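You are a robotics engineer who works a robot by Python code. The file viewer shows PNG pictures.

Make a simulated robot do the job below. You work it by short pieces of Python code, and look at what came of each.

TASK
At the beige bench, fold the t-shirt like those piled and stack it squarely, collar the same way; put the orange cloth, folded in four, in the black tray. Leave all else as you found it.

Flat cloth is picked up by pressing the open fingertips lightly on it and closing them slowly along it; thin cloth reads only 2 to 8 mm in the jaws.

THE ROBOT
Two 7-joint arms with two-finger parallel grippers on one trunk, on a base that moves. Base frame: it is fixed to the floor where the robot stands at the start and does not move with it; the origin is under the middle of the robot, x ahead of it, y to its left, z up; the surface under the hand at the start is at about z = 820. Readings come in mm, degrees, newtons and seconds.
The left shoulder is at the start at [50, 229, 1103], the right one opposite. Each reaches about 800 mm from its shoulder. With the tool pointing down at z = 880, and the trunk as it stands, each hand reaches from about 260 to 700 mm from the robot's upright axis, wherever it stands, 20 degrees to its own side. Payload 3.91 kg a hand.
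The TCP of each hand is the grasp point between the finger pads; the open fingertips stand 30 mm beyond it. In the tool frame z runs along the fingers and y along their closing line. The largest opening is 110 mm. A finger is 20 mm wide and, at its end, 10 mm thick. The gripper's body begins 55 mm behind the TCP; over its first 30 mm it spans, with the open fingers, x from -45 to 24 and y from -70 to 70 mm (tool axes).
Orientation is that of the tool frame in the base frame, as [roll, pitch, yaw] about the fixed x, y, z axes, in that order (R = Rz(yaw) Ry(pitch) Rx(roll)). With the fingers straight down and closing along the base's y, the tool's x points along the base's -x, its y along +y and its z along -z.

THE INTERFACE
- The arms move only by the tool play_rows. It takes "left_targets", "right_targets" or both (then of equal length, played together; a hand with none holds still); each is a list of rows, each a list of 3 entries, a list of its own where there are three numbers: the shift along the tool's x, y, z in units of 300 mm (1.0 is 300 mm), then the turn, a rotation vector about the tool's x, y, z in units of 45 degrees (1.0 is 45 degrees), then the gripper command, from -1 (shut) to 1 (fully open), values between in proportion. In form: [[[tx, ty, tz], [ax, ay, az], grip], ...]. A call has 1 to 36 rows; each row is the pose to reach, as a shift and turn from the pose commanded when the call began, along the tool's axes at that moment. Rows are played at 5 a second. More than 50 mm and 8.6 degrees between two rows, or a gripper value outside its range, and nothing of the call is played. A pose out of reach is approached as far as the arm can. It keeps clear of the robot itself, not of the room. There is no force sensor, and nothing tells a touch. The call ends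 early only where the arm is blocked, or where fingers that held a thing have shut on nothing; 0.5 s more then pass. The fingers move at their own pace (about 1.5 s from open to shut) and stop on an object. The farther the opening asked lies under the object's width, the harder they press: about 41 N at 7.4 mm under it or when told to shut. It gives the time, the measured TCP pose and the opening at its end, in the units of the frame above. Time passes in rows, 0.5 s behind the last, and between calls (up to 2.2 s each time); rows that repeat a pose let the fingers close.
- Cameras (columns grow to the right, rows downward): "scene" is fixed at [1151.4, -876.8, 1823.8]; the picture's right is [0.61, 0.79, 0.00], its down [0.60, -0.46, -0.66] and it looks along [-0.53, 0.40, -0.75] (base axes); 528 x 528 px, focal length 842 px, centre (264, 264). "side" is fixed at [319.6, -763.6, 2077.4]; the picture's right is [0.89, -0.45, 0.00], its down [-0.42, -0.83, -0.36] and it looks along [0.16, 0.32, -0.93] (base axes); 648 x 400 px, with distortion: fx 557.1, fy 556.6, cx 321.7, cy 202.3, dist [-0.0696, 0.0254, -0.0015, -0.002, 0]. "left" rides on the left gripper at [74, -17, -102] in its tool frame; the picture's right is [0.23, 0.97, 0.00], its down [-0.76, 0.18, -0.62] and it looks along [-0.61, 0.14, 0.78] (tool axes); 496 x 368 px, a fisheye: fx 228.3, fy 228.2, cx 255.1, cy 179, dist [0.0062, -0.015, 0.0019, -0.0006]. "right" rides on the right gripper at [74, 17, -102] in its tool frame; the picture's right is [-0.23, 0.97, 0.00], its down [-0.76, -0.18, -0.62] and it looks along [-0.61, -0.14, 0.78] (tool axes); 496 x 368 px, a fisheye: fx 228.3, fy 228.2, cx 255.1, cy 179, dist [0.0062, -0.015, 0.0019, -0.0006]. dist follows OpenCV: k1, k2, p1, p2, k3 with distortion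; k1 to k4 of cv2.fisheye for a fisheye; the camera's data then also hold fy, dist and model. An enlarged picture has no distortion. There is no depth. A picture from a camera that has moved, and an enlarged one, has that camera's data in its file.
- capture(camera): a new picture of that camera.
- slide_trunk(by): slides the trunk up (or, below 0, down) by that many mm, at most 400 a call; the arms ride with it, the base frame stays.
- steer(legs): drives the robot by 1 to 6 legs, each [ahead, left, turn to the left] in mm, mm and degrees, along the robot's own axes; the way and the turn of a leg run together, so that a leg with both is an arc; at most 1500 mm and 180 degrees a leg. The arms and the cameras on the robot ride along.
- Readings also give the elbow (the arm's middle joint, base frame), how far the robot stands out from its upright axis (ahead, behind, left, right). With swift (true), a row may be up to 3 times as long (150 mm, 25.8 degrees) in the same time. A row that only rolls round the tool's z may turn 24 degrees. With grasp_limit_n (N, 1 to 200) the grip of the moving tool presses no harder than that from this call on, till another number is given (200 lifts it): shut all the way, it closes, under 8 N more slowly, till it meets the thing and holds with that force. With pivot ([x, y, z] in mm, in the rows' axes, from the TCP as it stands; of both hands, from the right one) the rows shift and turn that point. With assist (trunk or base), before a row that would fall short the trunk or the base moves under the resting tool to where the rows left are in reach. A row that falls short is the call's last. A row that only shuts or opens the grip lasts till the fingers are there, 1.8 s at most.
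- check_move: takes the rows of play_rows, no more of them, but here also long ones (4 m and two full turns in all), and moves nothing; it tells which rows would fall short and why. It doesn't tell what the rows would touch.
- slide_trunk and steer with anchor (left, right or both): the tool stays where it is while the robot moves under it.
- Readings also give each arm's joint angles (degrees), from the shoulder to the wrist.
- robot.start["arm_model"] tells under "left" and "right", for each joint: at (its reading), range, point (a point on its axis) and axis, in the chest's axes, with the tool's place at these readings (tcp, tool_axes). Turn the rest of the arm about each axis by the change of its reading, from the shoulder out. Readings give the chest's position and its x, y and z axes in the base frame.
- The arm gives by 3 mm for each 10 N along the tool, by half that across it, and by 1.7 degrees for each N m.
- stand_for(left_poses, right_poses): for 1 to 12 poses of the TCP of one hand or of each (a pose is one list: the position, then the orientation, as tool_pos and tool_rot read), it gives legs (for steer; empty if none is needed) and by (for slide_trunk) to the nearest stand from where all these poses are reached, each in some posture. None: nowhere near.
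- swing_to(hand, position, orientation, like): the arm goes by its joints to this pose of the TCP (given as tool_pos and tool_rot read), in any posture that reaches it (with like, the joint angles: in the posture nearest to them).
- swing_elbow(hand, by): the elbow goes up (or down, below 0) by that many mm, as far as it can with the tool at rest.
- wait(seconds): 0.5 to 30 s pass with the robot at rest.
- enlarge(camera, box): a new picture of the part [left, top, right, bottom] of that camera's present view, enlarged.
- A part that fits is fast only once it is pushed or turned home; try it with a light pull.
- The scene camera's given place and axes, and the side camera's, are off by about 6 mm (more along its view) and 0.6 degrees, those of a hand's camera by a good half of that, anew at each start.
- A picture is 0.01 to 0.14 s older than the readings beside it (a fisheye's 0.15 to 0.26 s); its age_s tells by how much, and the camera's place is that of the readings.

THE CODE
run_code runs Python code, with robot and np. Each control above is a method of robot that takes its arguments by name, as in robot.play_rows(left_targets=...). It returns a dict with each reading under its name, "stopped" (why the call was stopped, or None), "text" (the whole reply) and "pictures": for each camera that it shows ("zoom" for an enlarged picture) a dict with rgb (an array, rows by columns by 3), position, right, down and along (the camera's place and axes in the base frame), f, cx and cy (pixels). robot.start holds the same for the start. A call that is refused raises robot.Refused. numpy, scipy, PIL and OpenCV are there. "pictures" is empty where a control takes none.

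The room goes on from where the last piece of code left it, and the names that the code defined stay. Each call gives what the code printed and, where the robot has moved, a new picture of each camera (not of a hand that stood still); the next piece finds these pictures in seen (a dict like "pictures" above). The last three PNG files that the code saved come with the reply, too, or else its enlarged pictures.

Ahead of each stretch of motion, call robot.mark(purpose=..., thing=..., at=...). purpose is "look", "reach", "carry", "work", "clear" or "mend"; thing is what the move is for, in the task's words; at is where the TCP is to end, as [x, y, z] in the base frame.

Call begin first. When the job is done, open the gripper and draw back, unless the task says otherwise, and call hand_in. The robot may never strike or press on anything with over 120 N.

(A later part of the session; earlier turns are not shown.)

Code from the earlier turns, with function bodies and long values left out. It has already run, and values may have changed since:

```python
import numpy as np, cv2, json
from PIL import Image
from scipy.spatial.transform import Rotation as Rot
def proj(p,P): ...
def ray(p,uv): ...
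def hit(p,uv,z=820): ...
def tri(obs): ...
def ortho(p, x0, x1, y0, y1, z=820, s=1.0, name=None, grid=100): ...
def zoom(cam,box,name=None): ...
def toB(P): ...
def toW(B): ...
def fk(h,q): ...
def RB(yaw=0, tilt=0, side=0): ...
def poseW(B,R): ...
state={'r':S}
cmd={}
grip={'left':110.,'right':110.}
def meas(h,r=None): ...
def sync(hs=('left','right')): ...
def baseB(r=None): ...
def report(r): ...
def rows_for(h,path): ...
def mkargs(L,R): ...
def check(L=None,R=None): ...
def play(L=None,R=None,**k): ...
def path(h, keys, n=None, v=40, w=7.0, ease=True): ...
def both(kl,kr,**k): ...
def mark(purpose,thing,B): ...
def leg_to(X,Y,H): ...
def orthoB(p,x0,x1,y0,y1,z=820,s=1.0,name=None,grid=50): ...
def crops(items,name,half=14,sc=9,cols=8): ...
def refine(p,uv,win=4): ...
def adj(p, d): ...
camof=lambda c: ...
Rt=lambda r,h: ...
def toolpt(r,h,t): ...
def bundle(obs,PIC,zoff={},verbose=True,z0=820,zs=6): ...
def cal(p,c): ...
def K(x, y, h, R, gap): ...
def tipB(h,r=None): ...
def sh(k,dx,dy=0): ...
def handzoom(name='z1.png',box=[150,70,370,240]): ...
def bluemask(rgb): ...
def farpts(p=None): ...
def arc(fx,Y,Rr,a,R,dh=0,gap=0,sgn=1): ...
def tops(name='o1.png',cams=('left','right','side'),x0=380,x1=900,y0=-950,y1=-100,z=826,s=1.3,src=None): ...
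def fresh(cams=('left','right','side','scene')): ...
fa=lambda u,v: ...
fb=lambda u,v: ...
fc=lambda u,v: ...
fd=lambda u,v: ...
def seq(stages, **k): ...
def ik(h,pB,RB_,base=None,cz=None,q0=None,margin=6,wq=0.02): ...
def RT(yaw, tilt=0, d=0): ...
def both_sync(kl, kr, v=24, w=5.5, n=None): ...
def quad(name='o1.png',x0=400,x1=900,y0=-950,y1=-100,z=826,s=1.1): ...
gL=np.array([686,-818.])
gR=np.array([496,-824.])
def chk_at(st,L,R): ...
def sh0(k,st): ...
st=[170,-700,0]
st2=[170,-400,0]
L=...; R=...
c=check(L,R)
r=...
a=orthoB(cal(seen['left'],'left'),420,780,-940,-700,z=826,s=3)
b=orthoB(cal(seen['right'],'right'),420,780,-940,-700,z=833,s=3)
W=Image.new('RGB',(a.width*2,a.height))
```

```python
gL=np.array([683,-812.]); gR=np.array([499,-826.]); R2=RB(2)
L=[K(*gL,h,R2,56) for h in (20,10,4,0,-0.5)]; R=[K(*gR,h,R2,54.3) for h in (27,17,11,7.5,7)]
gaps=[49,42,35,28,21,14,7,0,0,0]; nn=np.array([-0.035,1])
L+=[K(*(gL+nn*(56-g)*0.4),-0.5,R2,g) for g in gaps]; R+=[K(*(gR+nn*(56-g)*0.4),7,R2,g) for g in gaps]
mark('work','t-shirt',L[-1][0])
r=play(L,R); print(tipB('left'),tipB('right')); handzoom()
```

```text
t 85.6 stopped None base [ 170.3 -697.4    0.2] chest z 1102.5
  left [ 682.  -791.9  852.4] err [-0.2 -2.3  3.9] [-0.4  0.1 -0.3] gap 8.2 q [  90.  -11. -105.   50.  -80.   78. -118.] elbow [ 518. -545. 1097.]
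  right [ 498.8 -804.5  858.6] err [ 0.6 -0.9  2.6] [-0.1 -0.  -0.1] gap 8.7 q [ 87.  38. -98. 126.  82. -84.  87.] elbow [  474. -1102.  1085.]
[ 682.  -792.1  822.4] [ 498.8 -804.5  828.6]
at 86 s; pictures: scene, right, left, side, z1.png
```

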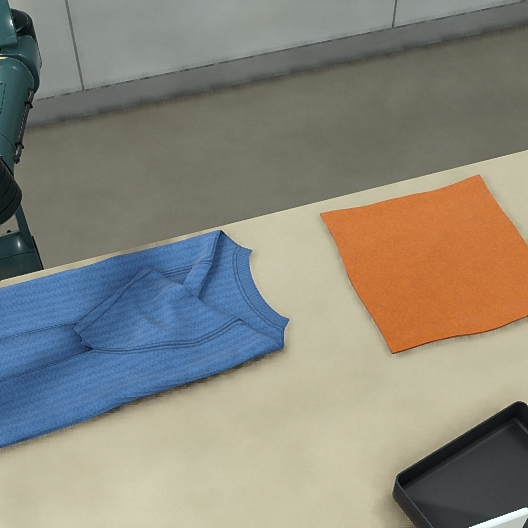

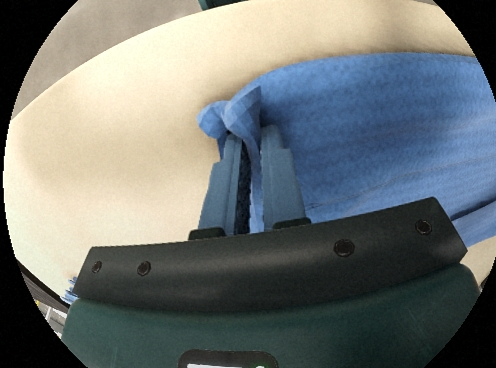

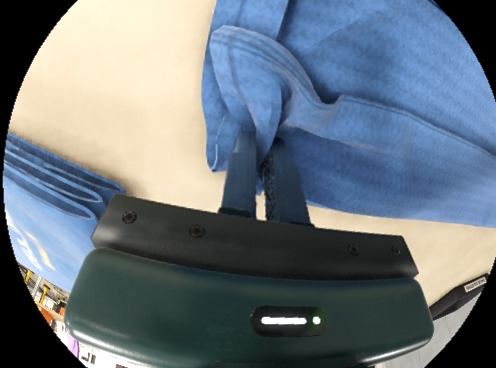

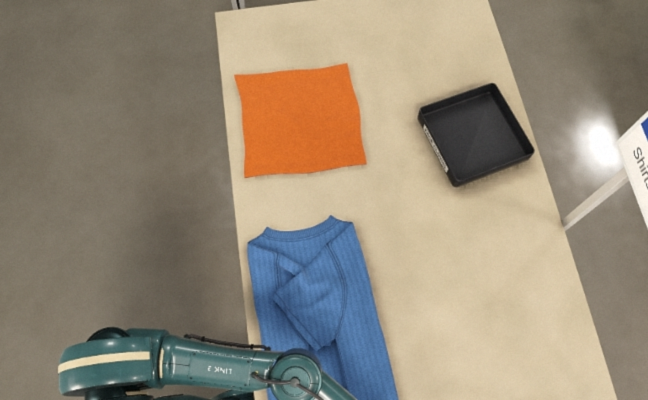

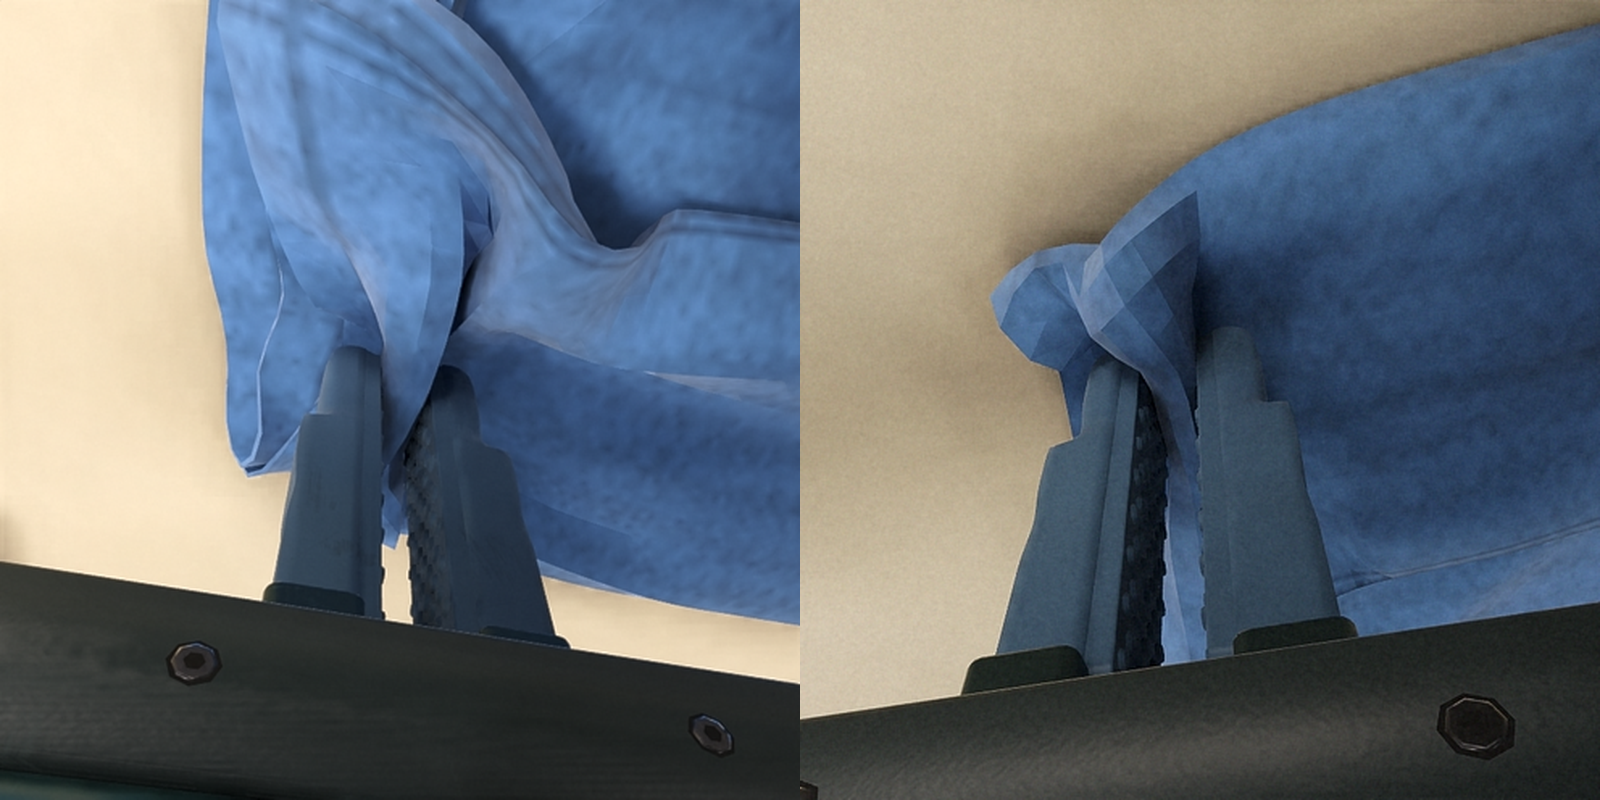

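```python
L,R=both_sync([K(682,-786,25,R2,0),K(681,-765,65,RT(2,4,-90),0),K(680,-725,95,RT(2,10,-90),0)],[K(498,-799,32,R2,0),K(497,-778,72,RT(2,4,-90),0),K(496,-738,102,RT(2,10,-90),0)],v=22)
c=check(L,R)
if 'every row' in c['text']:
    mark('work','t-shirt',K(665,-240,40,R2,0)[0])
    r=play(L,R); handzoom('z1.png',[110,10,410,260])
```

```text
every row is in reach
t 87.8 stopped None base [ 170.4 -697.4    0.2] chest z 1102.7
  left [ 679.8 -720.4  945.6] err [-0.2 -0.6  0.3] [-0.   0.1  0. ] gap 8.1 q [  99.   10.  -98.   74.  -75.   78. -117.] elbow [ 522. -432. 1149.]
  right [ 496.2 -732.6  953.2] err [0.2 0.2 0.9] [ 0.1 -0.1  0.1] gap 8.5 q [ 99.  17. -91. 115. 100. -98.  96.] elbow [  516. -1000.  1149.]
at 88 s; pictures: scene, right, left, side, z1.png
```

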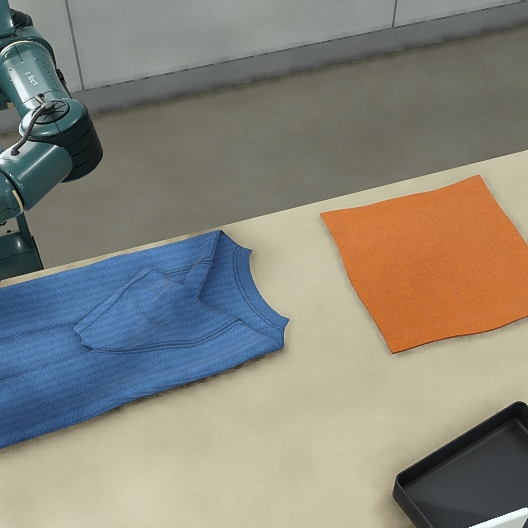

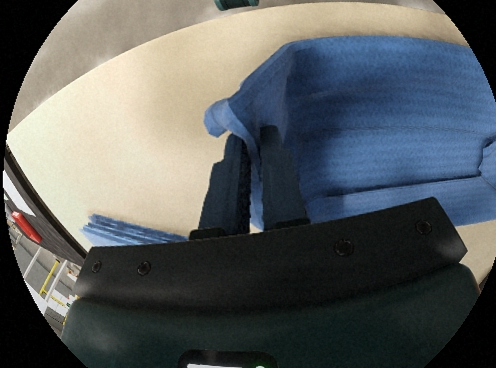

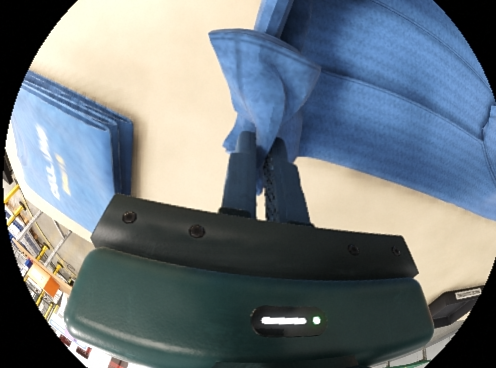

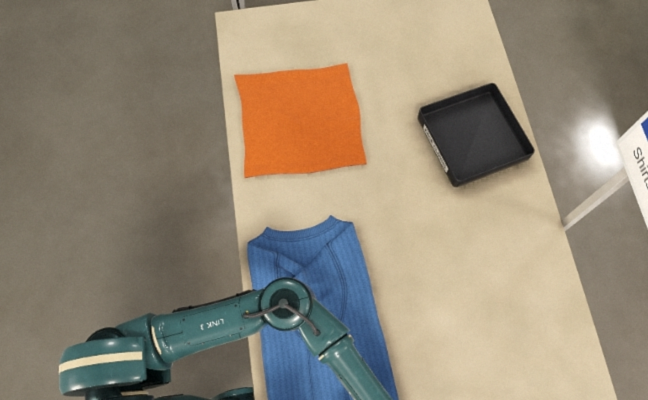

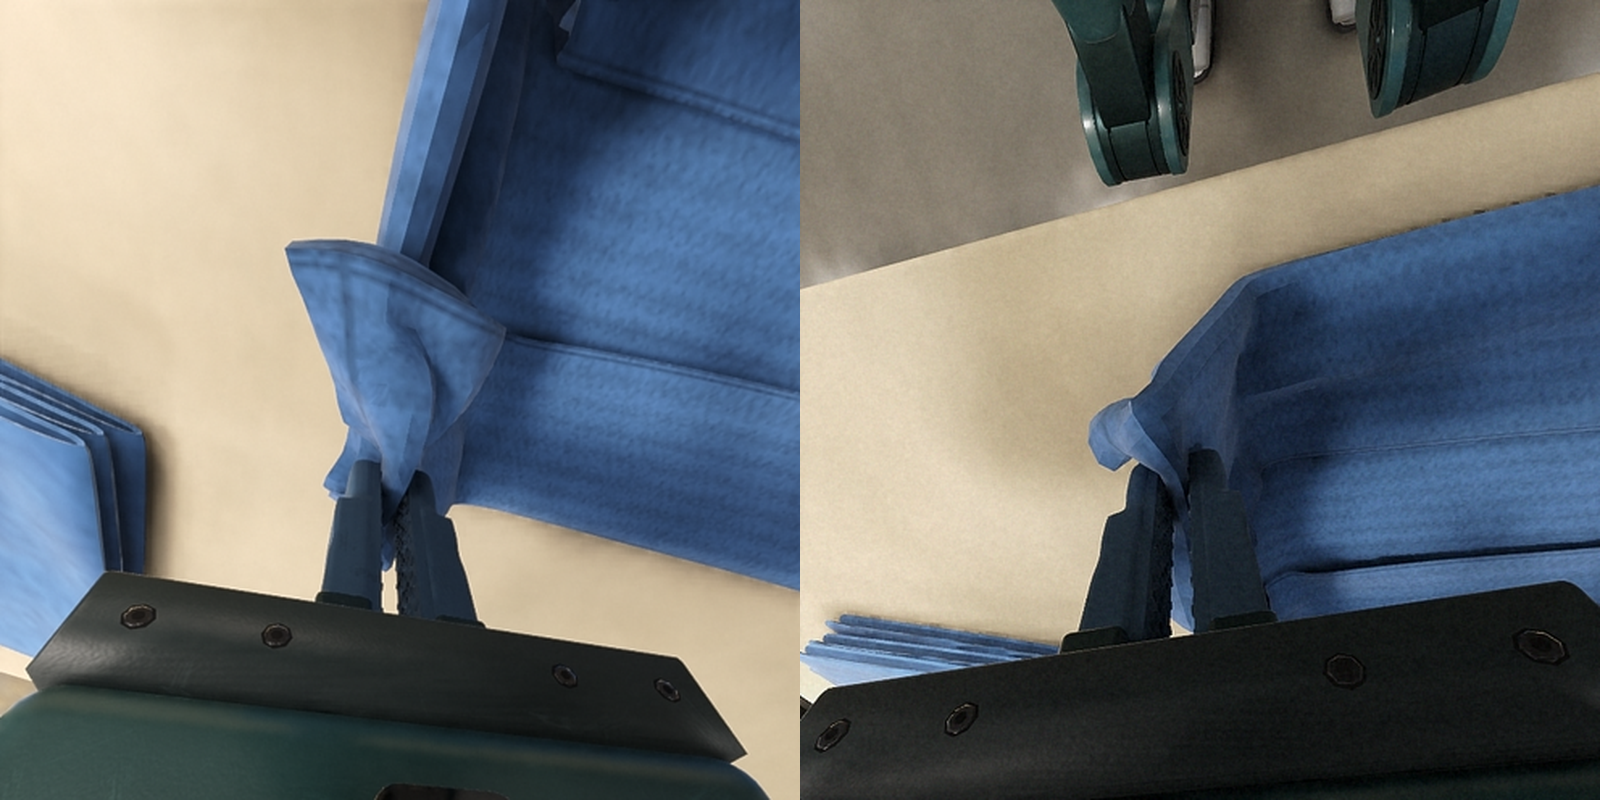

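```python
b=baseB()
r=robot.steer(legs=[leg_to(b[0]-12,b[1]+350,b[2])]); state['r']=r; sync(); report(r); print(tipB('left'),tipB('right'))
Q=quad(y0=-850,y1=-50,z=828)
```

```text
t 91.5 stopped None base [ 156.3 -341.2   -0.1] chest z 1102.8
  left [ 669.9 -367.9  945.3] err [0. 0. 0.] [0. 0. 0.] gap 8.1 q [  99.   10.  -98.   73.  -75.   78. -117.] elbow [ 514.  -79. 1149.]
  right [ 486.3 -379.5  952.8] err [0. 0. 0.] [0. 0. 0.] gap 8.5 q [ 99.  18. -91. 115.  99. -98.  96.] elbow [ 505. -647. 1149.]
[ 669.8 -373.   915.7] [ 486.3 -384.7  923.2]
at 92 s; pictures: scene, right, left, side, o1.png
```

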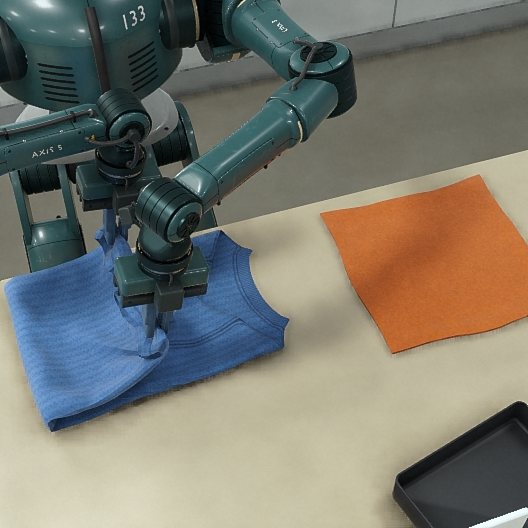

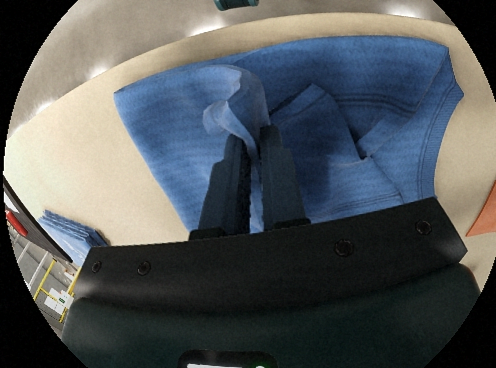

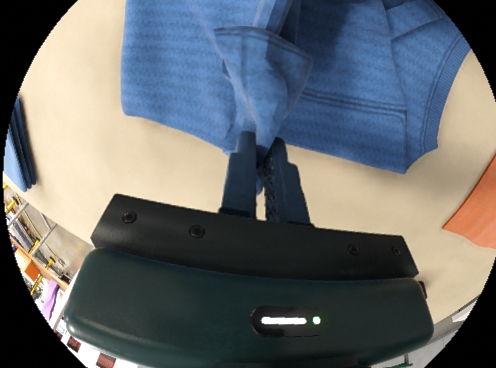

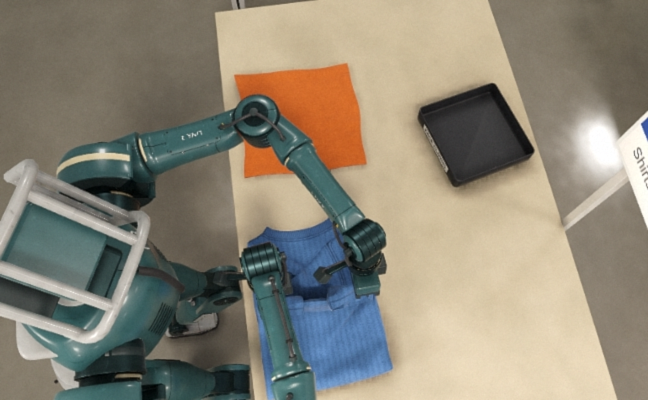

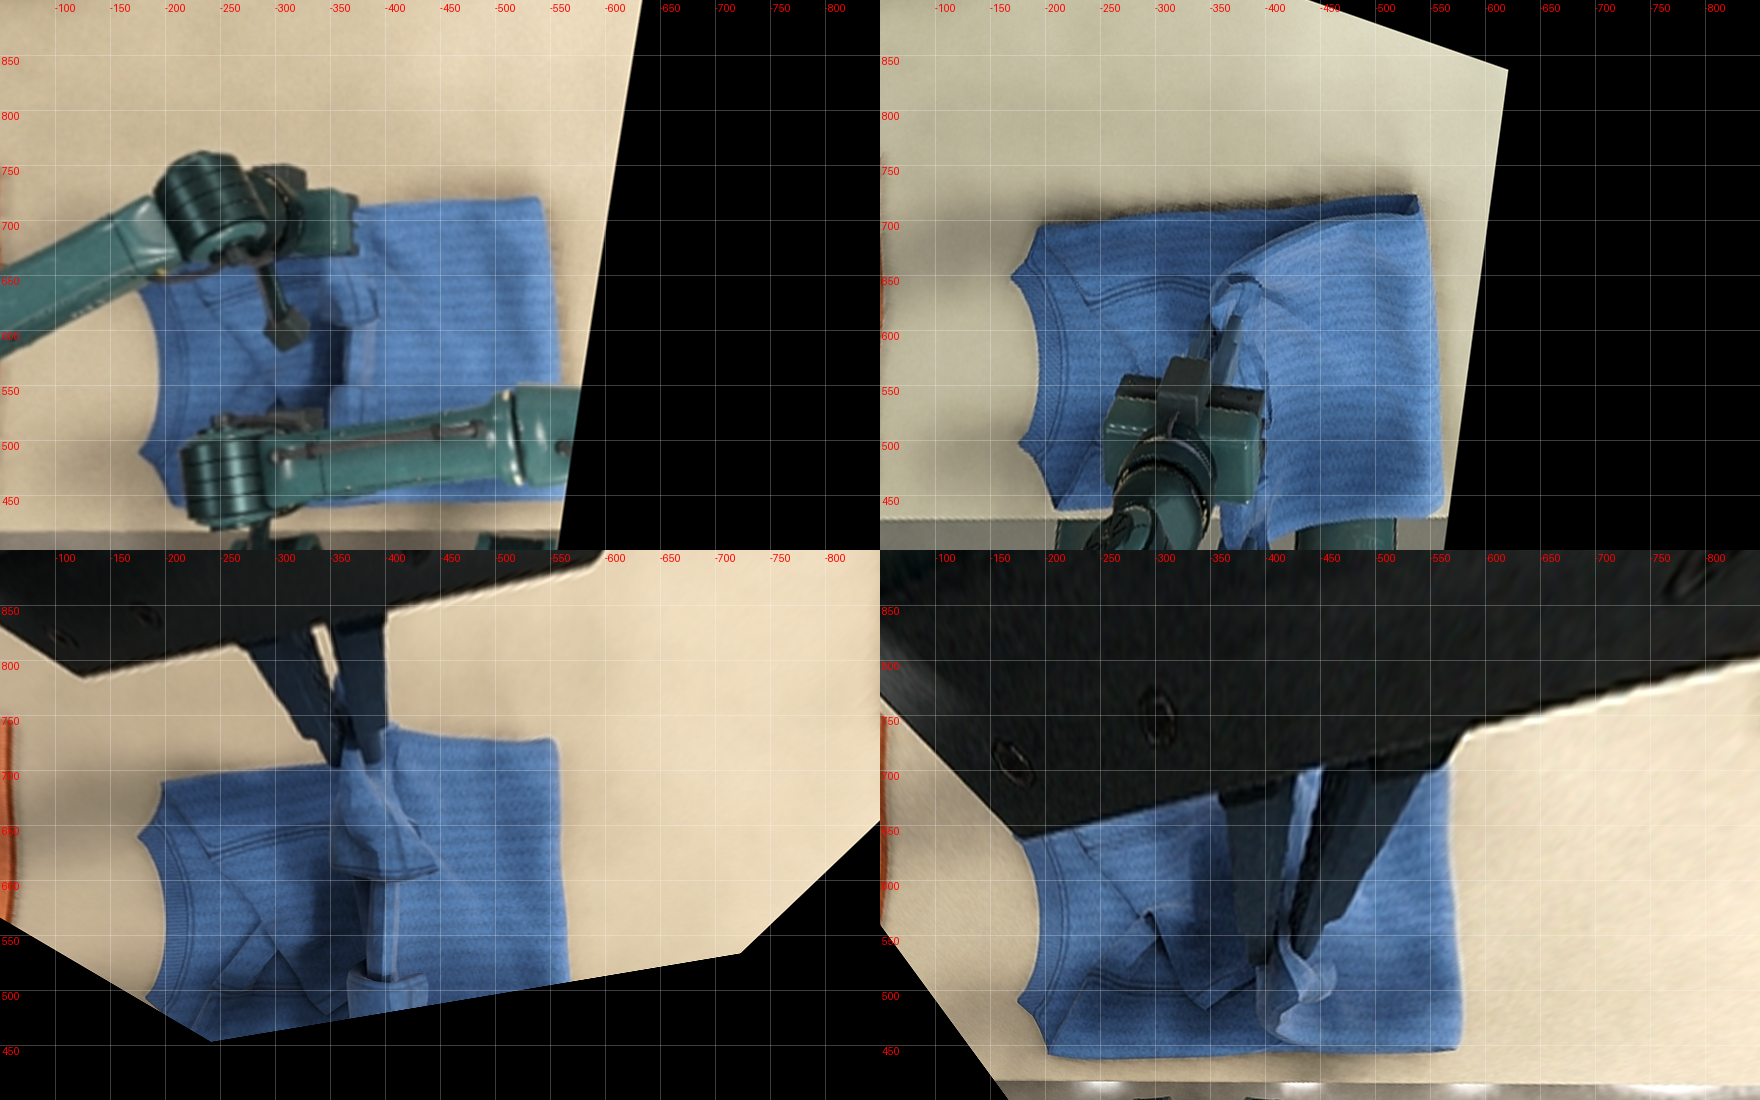

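```python
L,R=both_sync([K(665,-320,80,RT(2,18,-90),0),K(661,-276,50,RT(2,24,-90),0)],[K(481,-322,87,RT(2,18,-90),0),K(477,-272,57,RT(2,24,-90),0)],v=22)
c=check(L,R)
if 'every row' in c['text']:
    r=play(L,R); Q=quad(y0=-650,y1=-100,x1=780,z=832,s=1.6)
```

```text
every row is in reach
t 93.9 stopped None base [ 156.3 -341.4   -0.1] chest z 1103.6
  left [ 661.3 -263.9  900.4] err [ 0.3 -0.1 -0.2] [ 0.3  0.1 -0.1] gap 7.9 q [  90.   35.  -96.   90.  -75.   66. -127.] elbow [ 474.   46. 1103.]
  right [ 476.5 -260.2  907.7] err [-0.5 -0.4  0.1] [-0.  -0.1  0.1] gap 8.3 q [  98.  -14. -101.   86.  102. -101.   96.] elbow [ 500. -476. 1142.]
at 94 s; pictures: scene, right, left, side, o1.png
```

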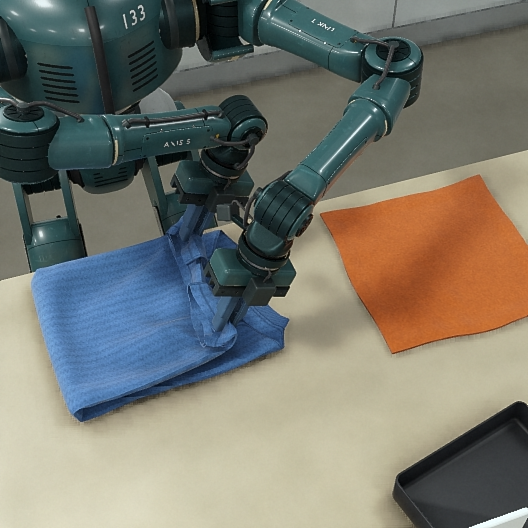

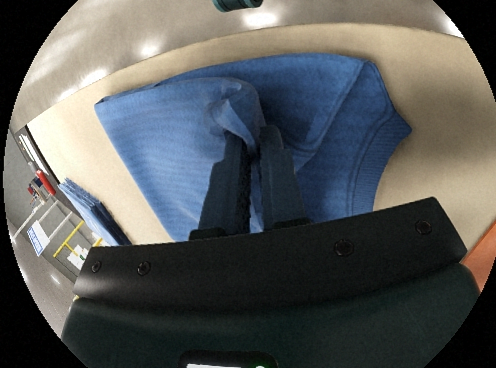

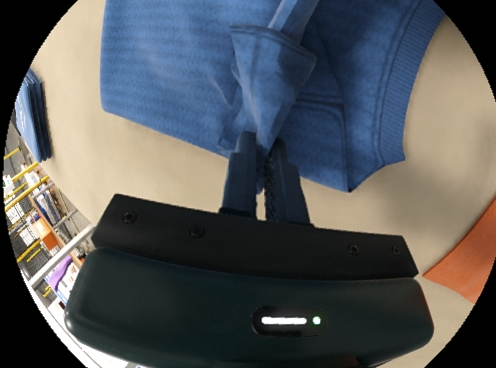

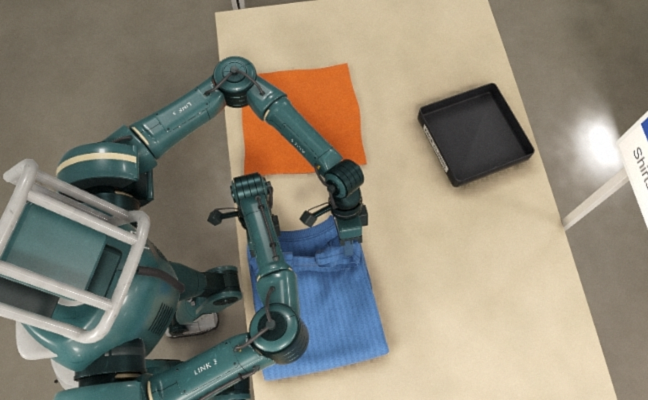

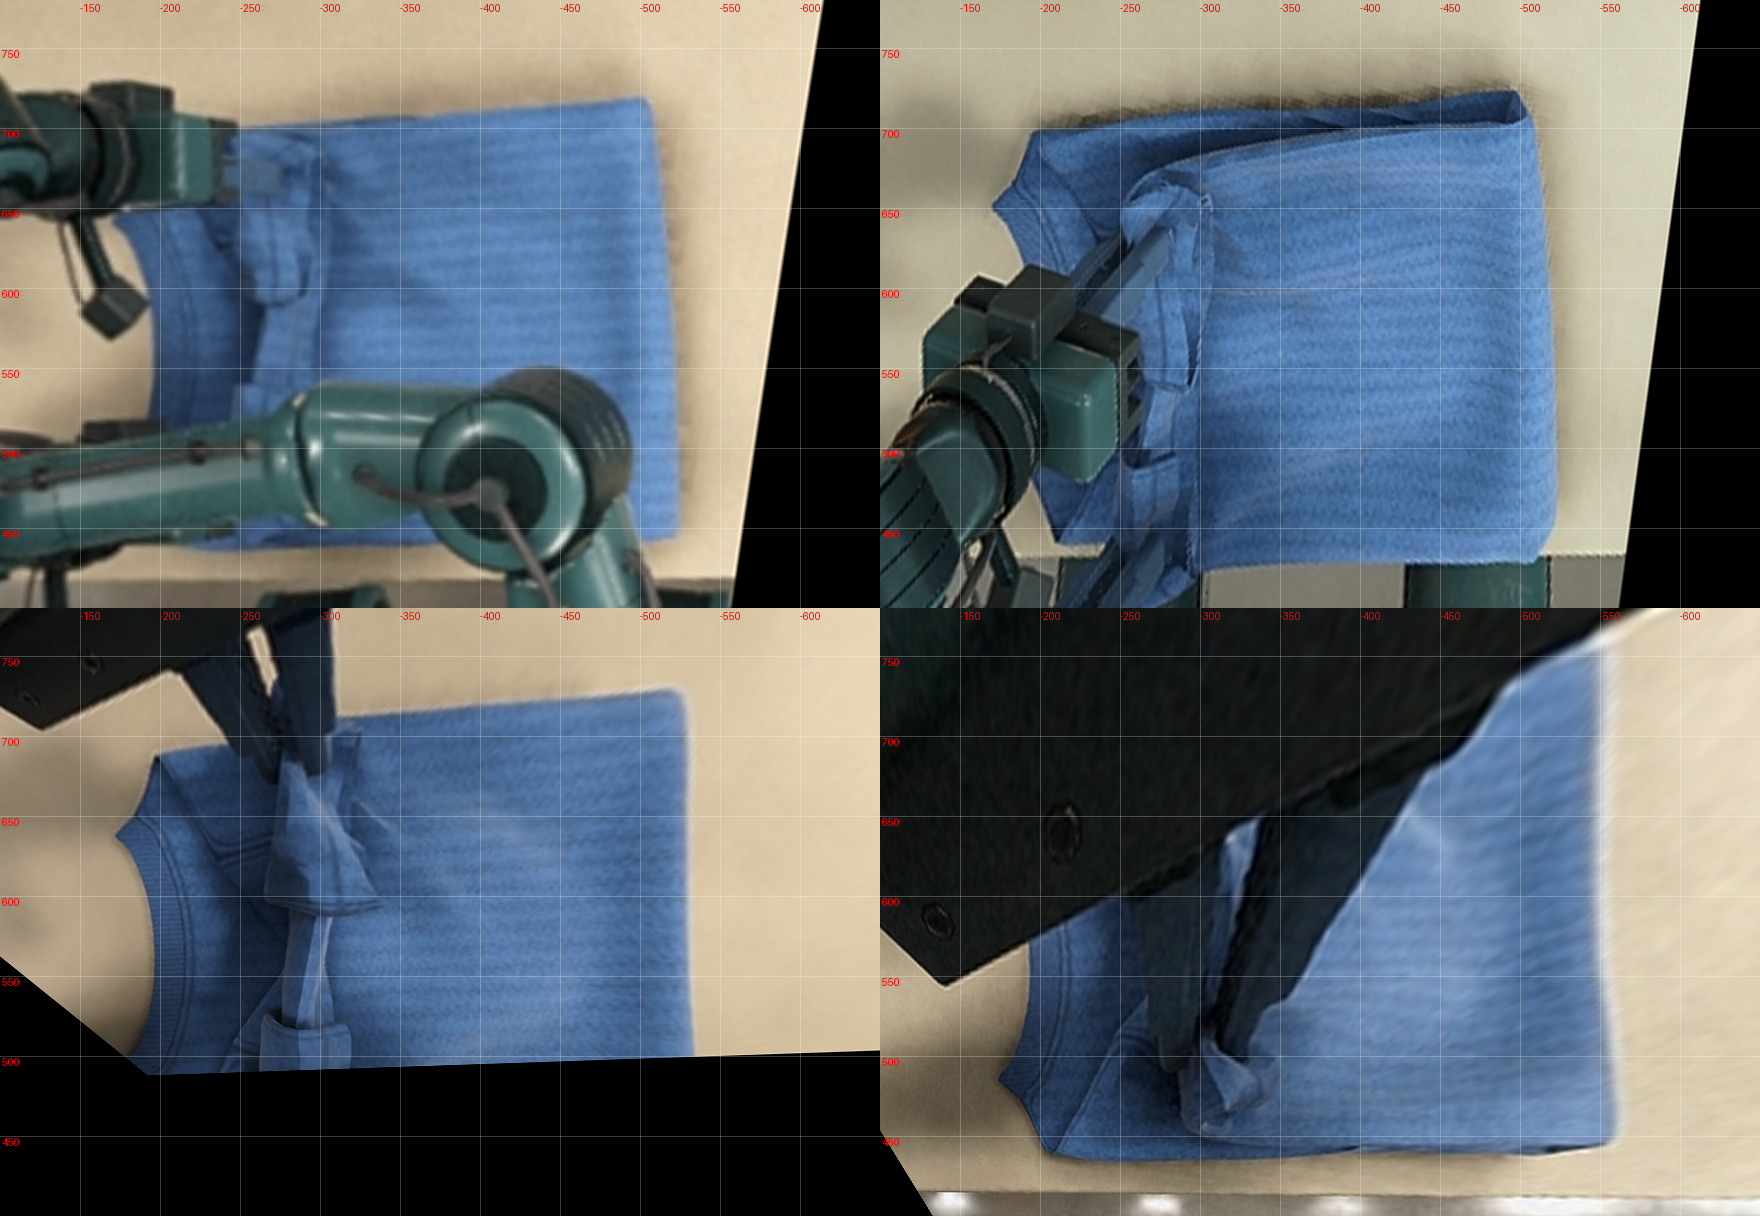

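```python
L=[K(661,-275,43,RT(2,25,-90),0),K(661,-274,36,RT(2,25,-90),0)]; R=[K(477,-266,50,RT(2,25,-90),0),K(477,-258,43,RT(2,25,-90),0)]
for g,t,y,h in [(20,21,0,36),(42,14,-2,37),(64,7,-5,37),(80,0,-8,36),(82,-7,-9,32),(82,-13,-8,26)]:
    L.append(K(661,-274+y,h,RT(2,t,-90),g)); R.append(K(477,-262+y*1.6,h+7,RT(2,t,-90),g))
sv=dict(cmd),dict(grip); cmd['left']=L[-1][:2]; cmd['right']=R[-1][:2]; grip.update(left=82,right=82)
kk=[(-265,21,-19),(-220,20,-23),(-170,18,-25),(-120,17,-25),(-108,50,-22),(-150,120,-8)]
L2,R2_=both_sync([K(660,y,h,RT(2,t,-90),82) for y,h,t in kk],[K(478,y,h+7,RT(2,t,-90),82) for y,h,t in kk],v=22)
cmd.update(sv[0]); grip.update(sv[1]); L+=L2; R+=R2_
print(len(L)); c=check(L,R)
if 'every row' in c['text']:
    mark('work','t-shirt',K(660,-120,17,RT(2,-25,-90),82)[0])
    r=play(L,R); Q=quad(y0=-650,y1=-100,x1=780,z=832,s=1.6)
```

```text
24
every row is in reach
t 99.2 stopped None base [ 156.3 -341.4   -0.1] chest z 1102.4
  left [ 660.5 -155.   976.2] err [ 0.5 -0.8  0.4] [ 0.1  0.1 -0.2] gap 81.8 q [ 110.   34. -108.   90.  -78.   91. -126.] elbow [ 462.   43. 1189.]
  right [ 477.8 -155.2  983.3] err [-0.2 -1.   0.5] [0.4 0.1 0.1] gap 82.3 q [ 98. -13. -85.  84.  97. -86.  96.] elbow [ 501. -482. 1148.]
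at 99 s; pictures: scene, right, left, side, o1.png
```

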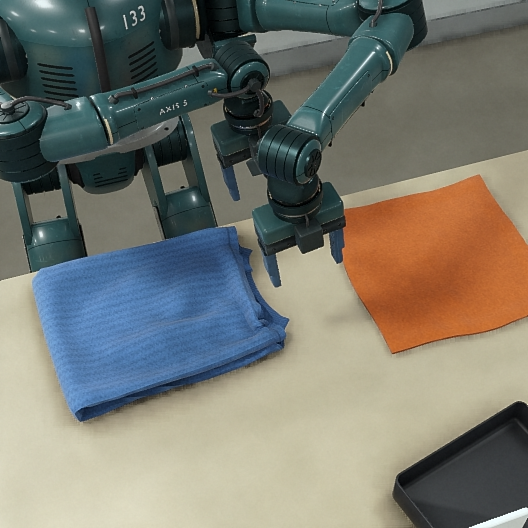

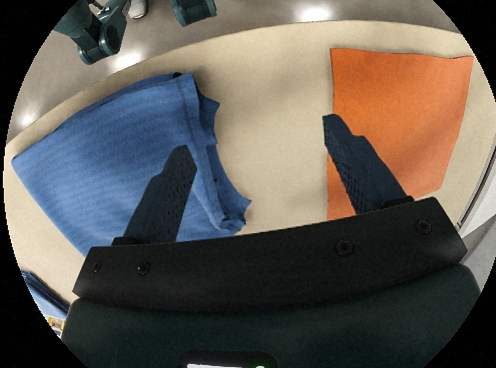

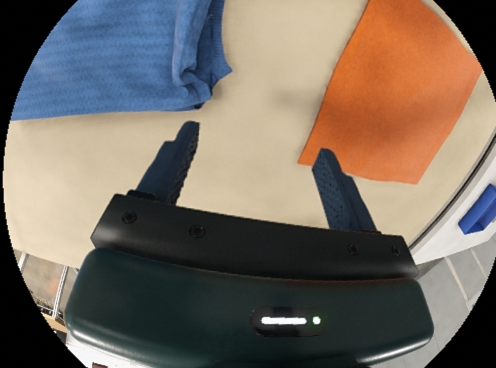

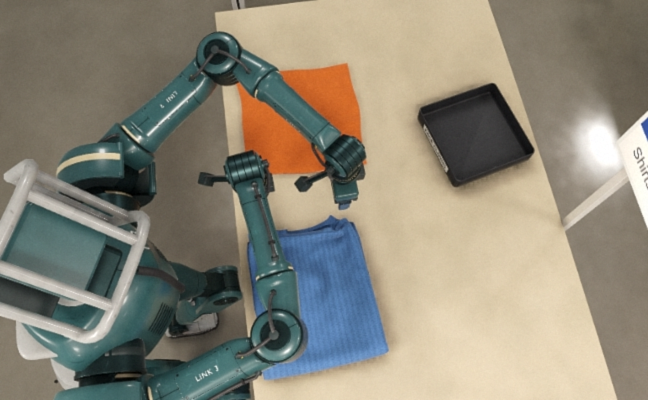

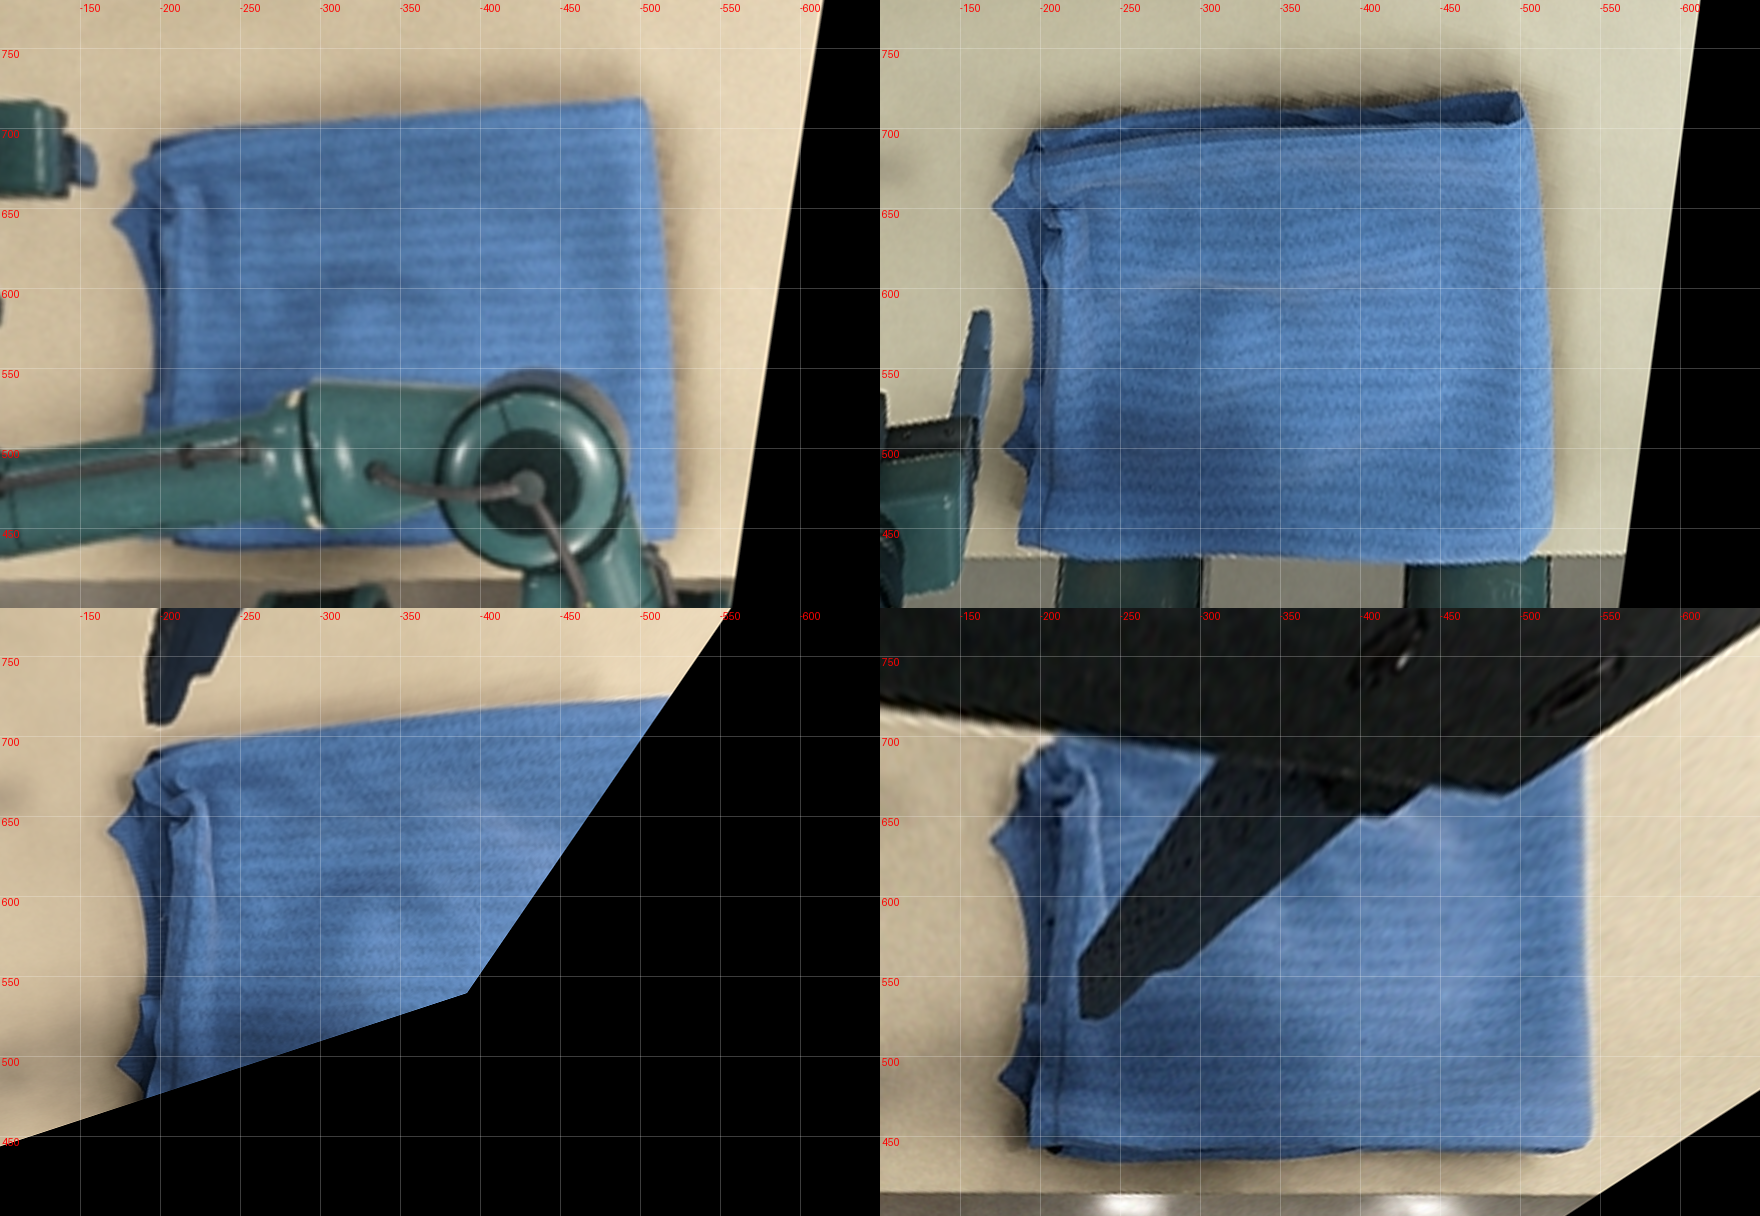

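```python
za=zoom('scene',[20,190,300,440]); Image.fromarray(za['rgb']).resize((1320,1320),Image.LANCZOS).save('z1.png')
zb=zoom('left',[140,0,260,125]); zc=zoom('right',[8,60,260,260])
W=Image.new('RGB',(1800,900)); W.paste(Image.fromarray(zb['rgb']).resize((900,900),Image.LANCZOS),(0,0)); W.paste(Image.fromarray(zc['rgb']).resize((900,900),Image.LANCZOS),(900,0)); W.save('z2.png')
```

```text
at 99 s; pictures: z1.png, z2.png
```

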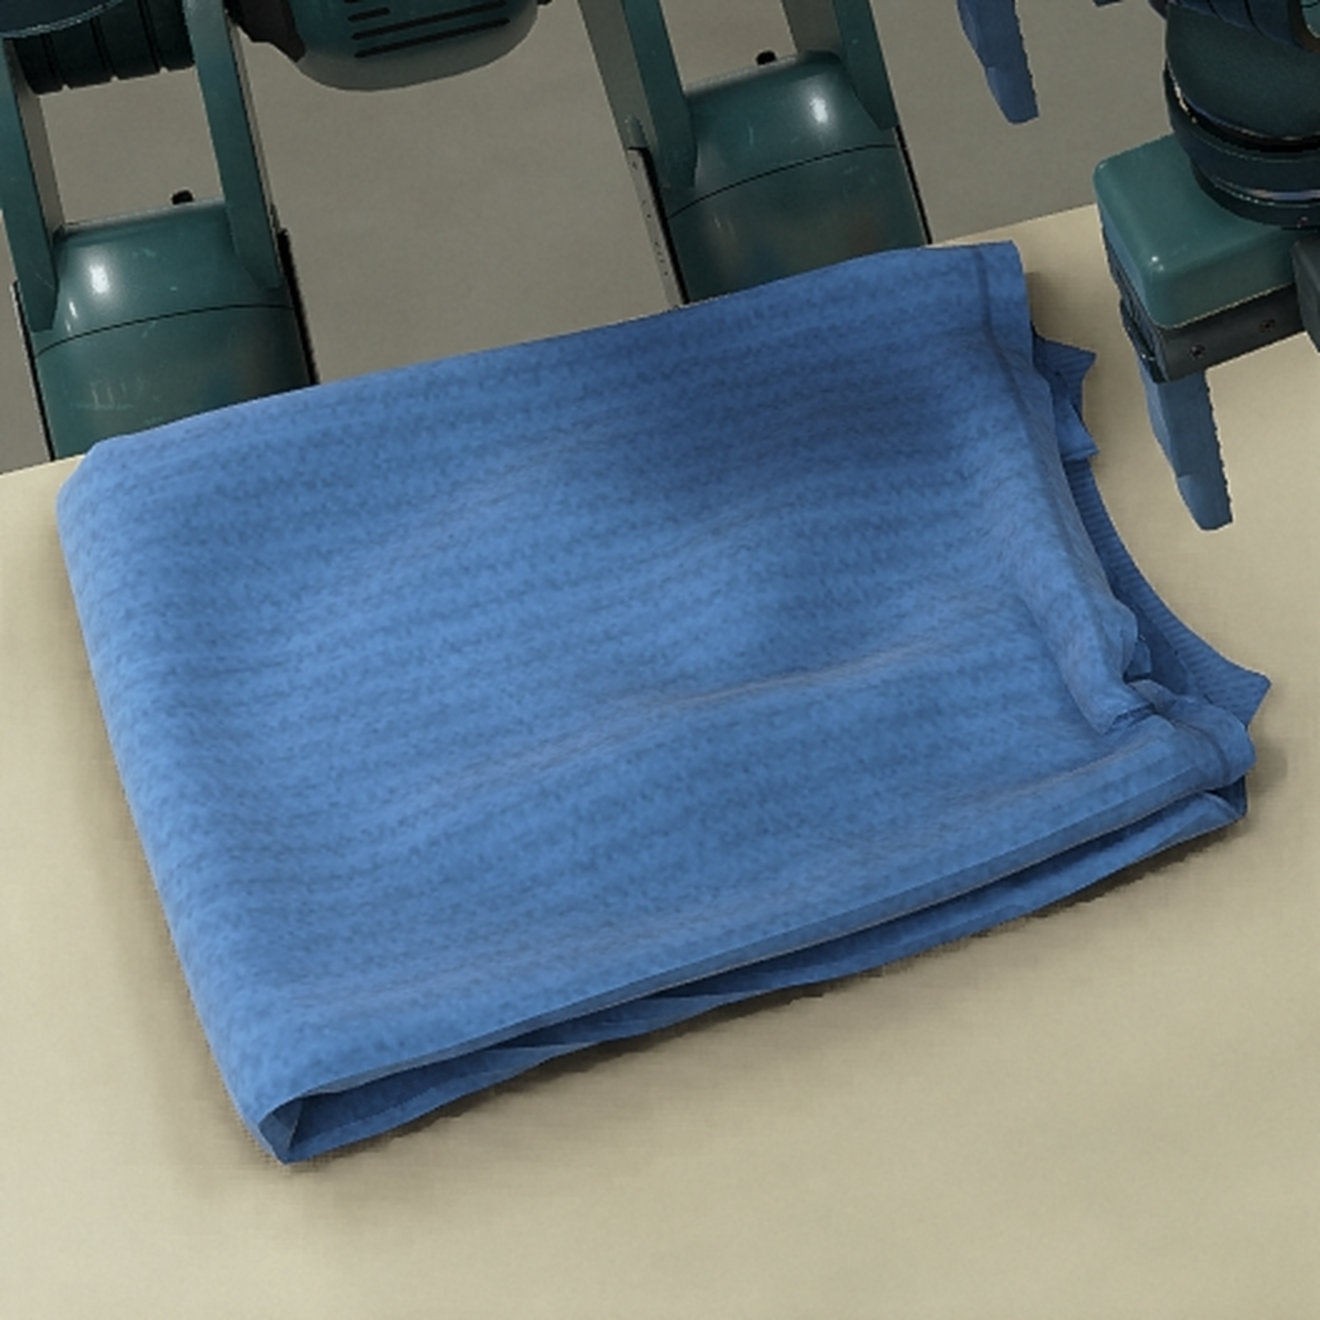

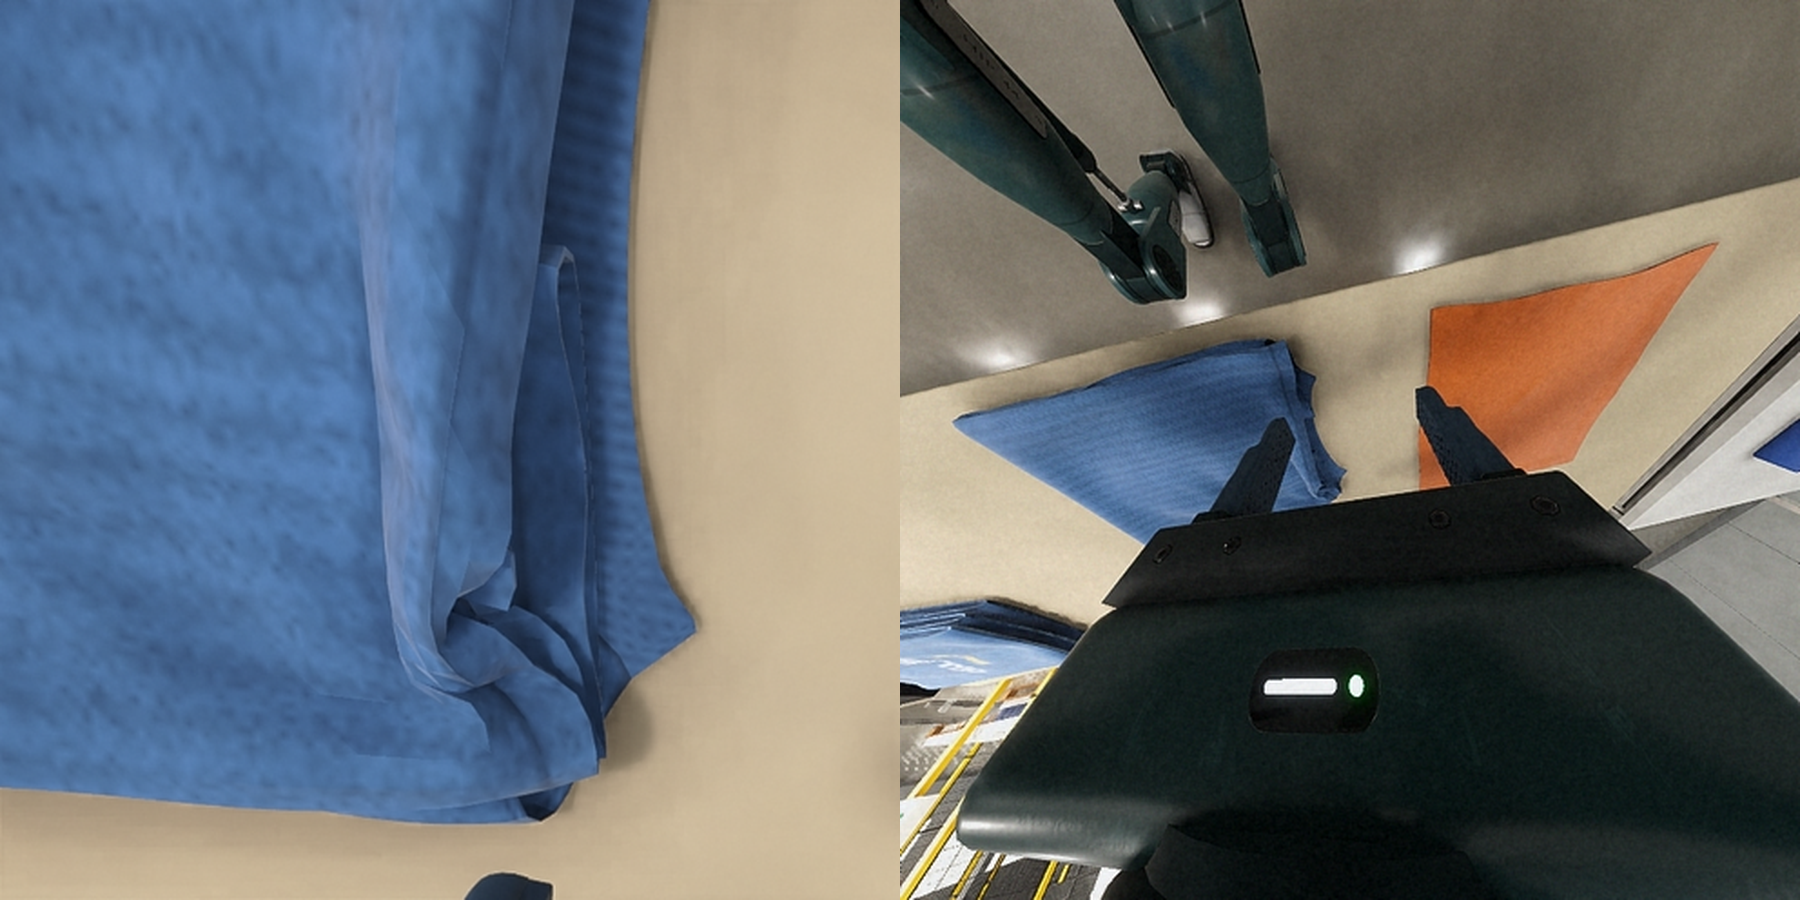

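```python
PC=np.array([[741,-893],[1003,-932],[697,-1197],[962,-1238.]])
pa=(PC[2]+PC[3]-PC[0]-PC[1])/2; pa/=np.linalg.norm(pa); pl=np.array([-pa[1],pa[0]]); pf=(PC[0]+PC[1])/2; pyaw=np.degrees(np.arctan2(pl[1],pl[0])); print(pa.round(3).tolist(),pl.round(3).tolist(),pf,pyaw)
def RP(yaw,tilt,roll):
    # lean ahead by tilt about the closing line, then roll so the fingertips point to the right by roll
    return Rot.from_euler('z',yaw,degrees=True).as_matrix()@Rot.from_euler('x',-roll,degrees=True).as_matrix()@RB(0,tilt)
print(RP(0,0,30)[:,2])
def KP(s,w,h,tilt,roll,gap=0,dz=0):
    p=pf+pa*s+pl*w; R=RP(pyaw,tilt,roll); tip=np.array([p[0],p[1],879+h+dz]); return (tip-30*R[:,2],R,gap)
def wrist(k): return k[0]-190*k[1][:,2]
import itertools
res=[]
for tilt in (30,40):
  for r0,r1 in ((35,35),(45,30),(45,20)):
    keys=[(290,290,r0),(180,170,(r0+r1)/2),(36,18,r1)]
    for H,X0 in ((0,275),(-10,272),(-20,255),(-30,238)):
      for Y0 in range(-1150,-780,25):
        for cz in (1103,1150,1200):
          c,s=np.cos(np.radians(H)),np.sin(np.radians(H)); m=0
          for sg in (1,-1):
            shp=np.array([X0+50*c-229*sg*s,Y0+50*s+229*sg*c,cz])
            for ss,hh,rr in keys: m=max(m,np.linalg.norm(wrist(KP(ss,90*sg,hh,tilt,rr))-shp))
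          res.append((m,tilt,r0,r1,H,X0,Y0,cz))
res.sort()
for t in (30,40):
  for H in (0,-10,-20,-30):
    print([x for x in res if x[1]==t and x[4]==H][:2])
```

```text
[-0.138, -0.99] [0.99, -0.138] [ 872.  -912.5] -7.932758314172065
[ 0.  -0.5 -0.9]
[(np.float64(570.4160837081224), 30, 45, 20, 0, 275, -1050, 1200), (np.float64(575.0900588155819), 30, 45, 20, 0, 275, -1075, 1150)]
[(np.float64(561.7637092810373), 30, 45, 20, -10, 272, -1000, 1200), (np.float64(568.2502069582215), 30, 45, 20, -10, 272, -1000, 1150)]
[(np.float64(568.8995385271174), 30, 45, 20, -20, 255, -950, 1150), (np.float64(571.8221042394259), 30, 45, 20, -20, 255, -925, 1200)]
[(np.float64(579.0864878271045), 30, 45, 20, -30, 238, -875, 1200), (np.float64(581.5367867608564), 30, 45, 20, -30, 238, -900, 1150)]
[(np.float64(547.8279376283482), 40, 45, 20, 0, 275, -1050, 1200), (np.float64(553.7710136201853), 40, 45, 20, 0, 275, -1050, 1150)]
[(np.float64(542.5160103067104), 40, 45, 20, -10, 272, -1000, 1200), (np.float64(542.7307482016605), 40, 45, 20, -10, 272, -1000, 1150)]
[(np.float64(545.2254368217281), 40, 45, 20, -20, 255, -950, 1150), (np.float64(549.2501314849376), 40, 45, 20, -20, 255, -975, 1103)]
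[(np.float64(555.1400526717064), 40, 45, 20, -30, 238, -900, 1150), (np.float64(555.1642092276477), 40, 45, 20, -30, 238, -875, 1200)]
at 99 s; pictures: none, as the robot has not moved
```

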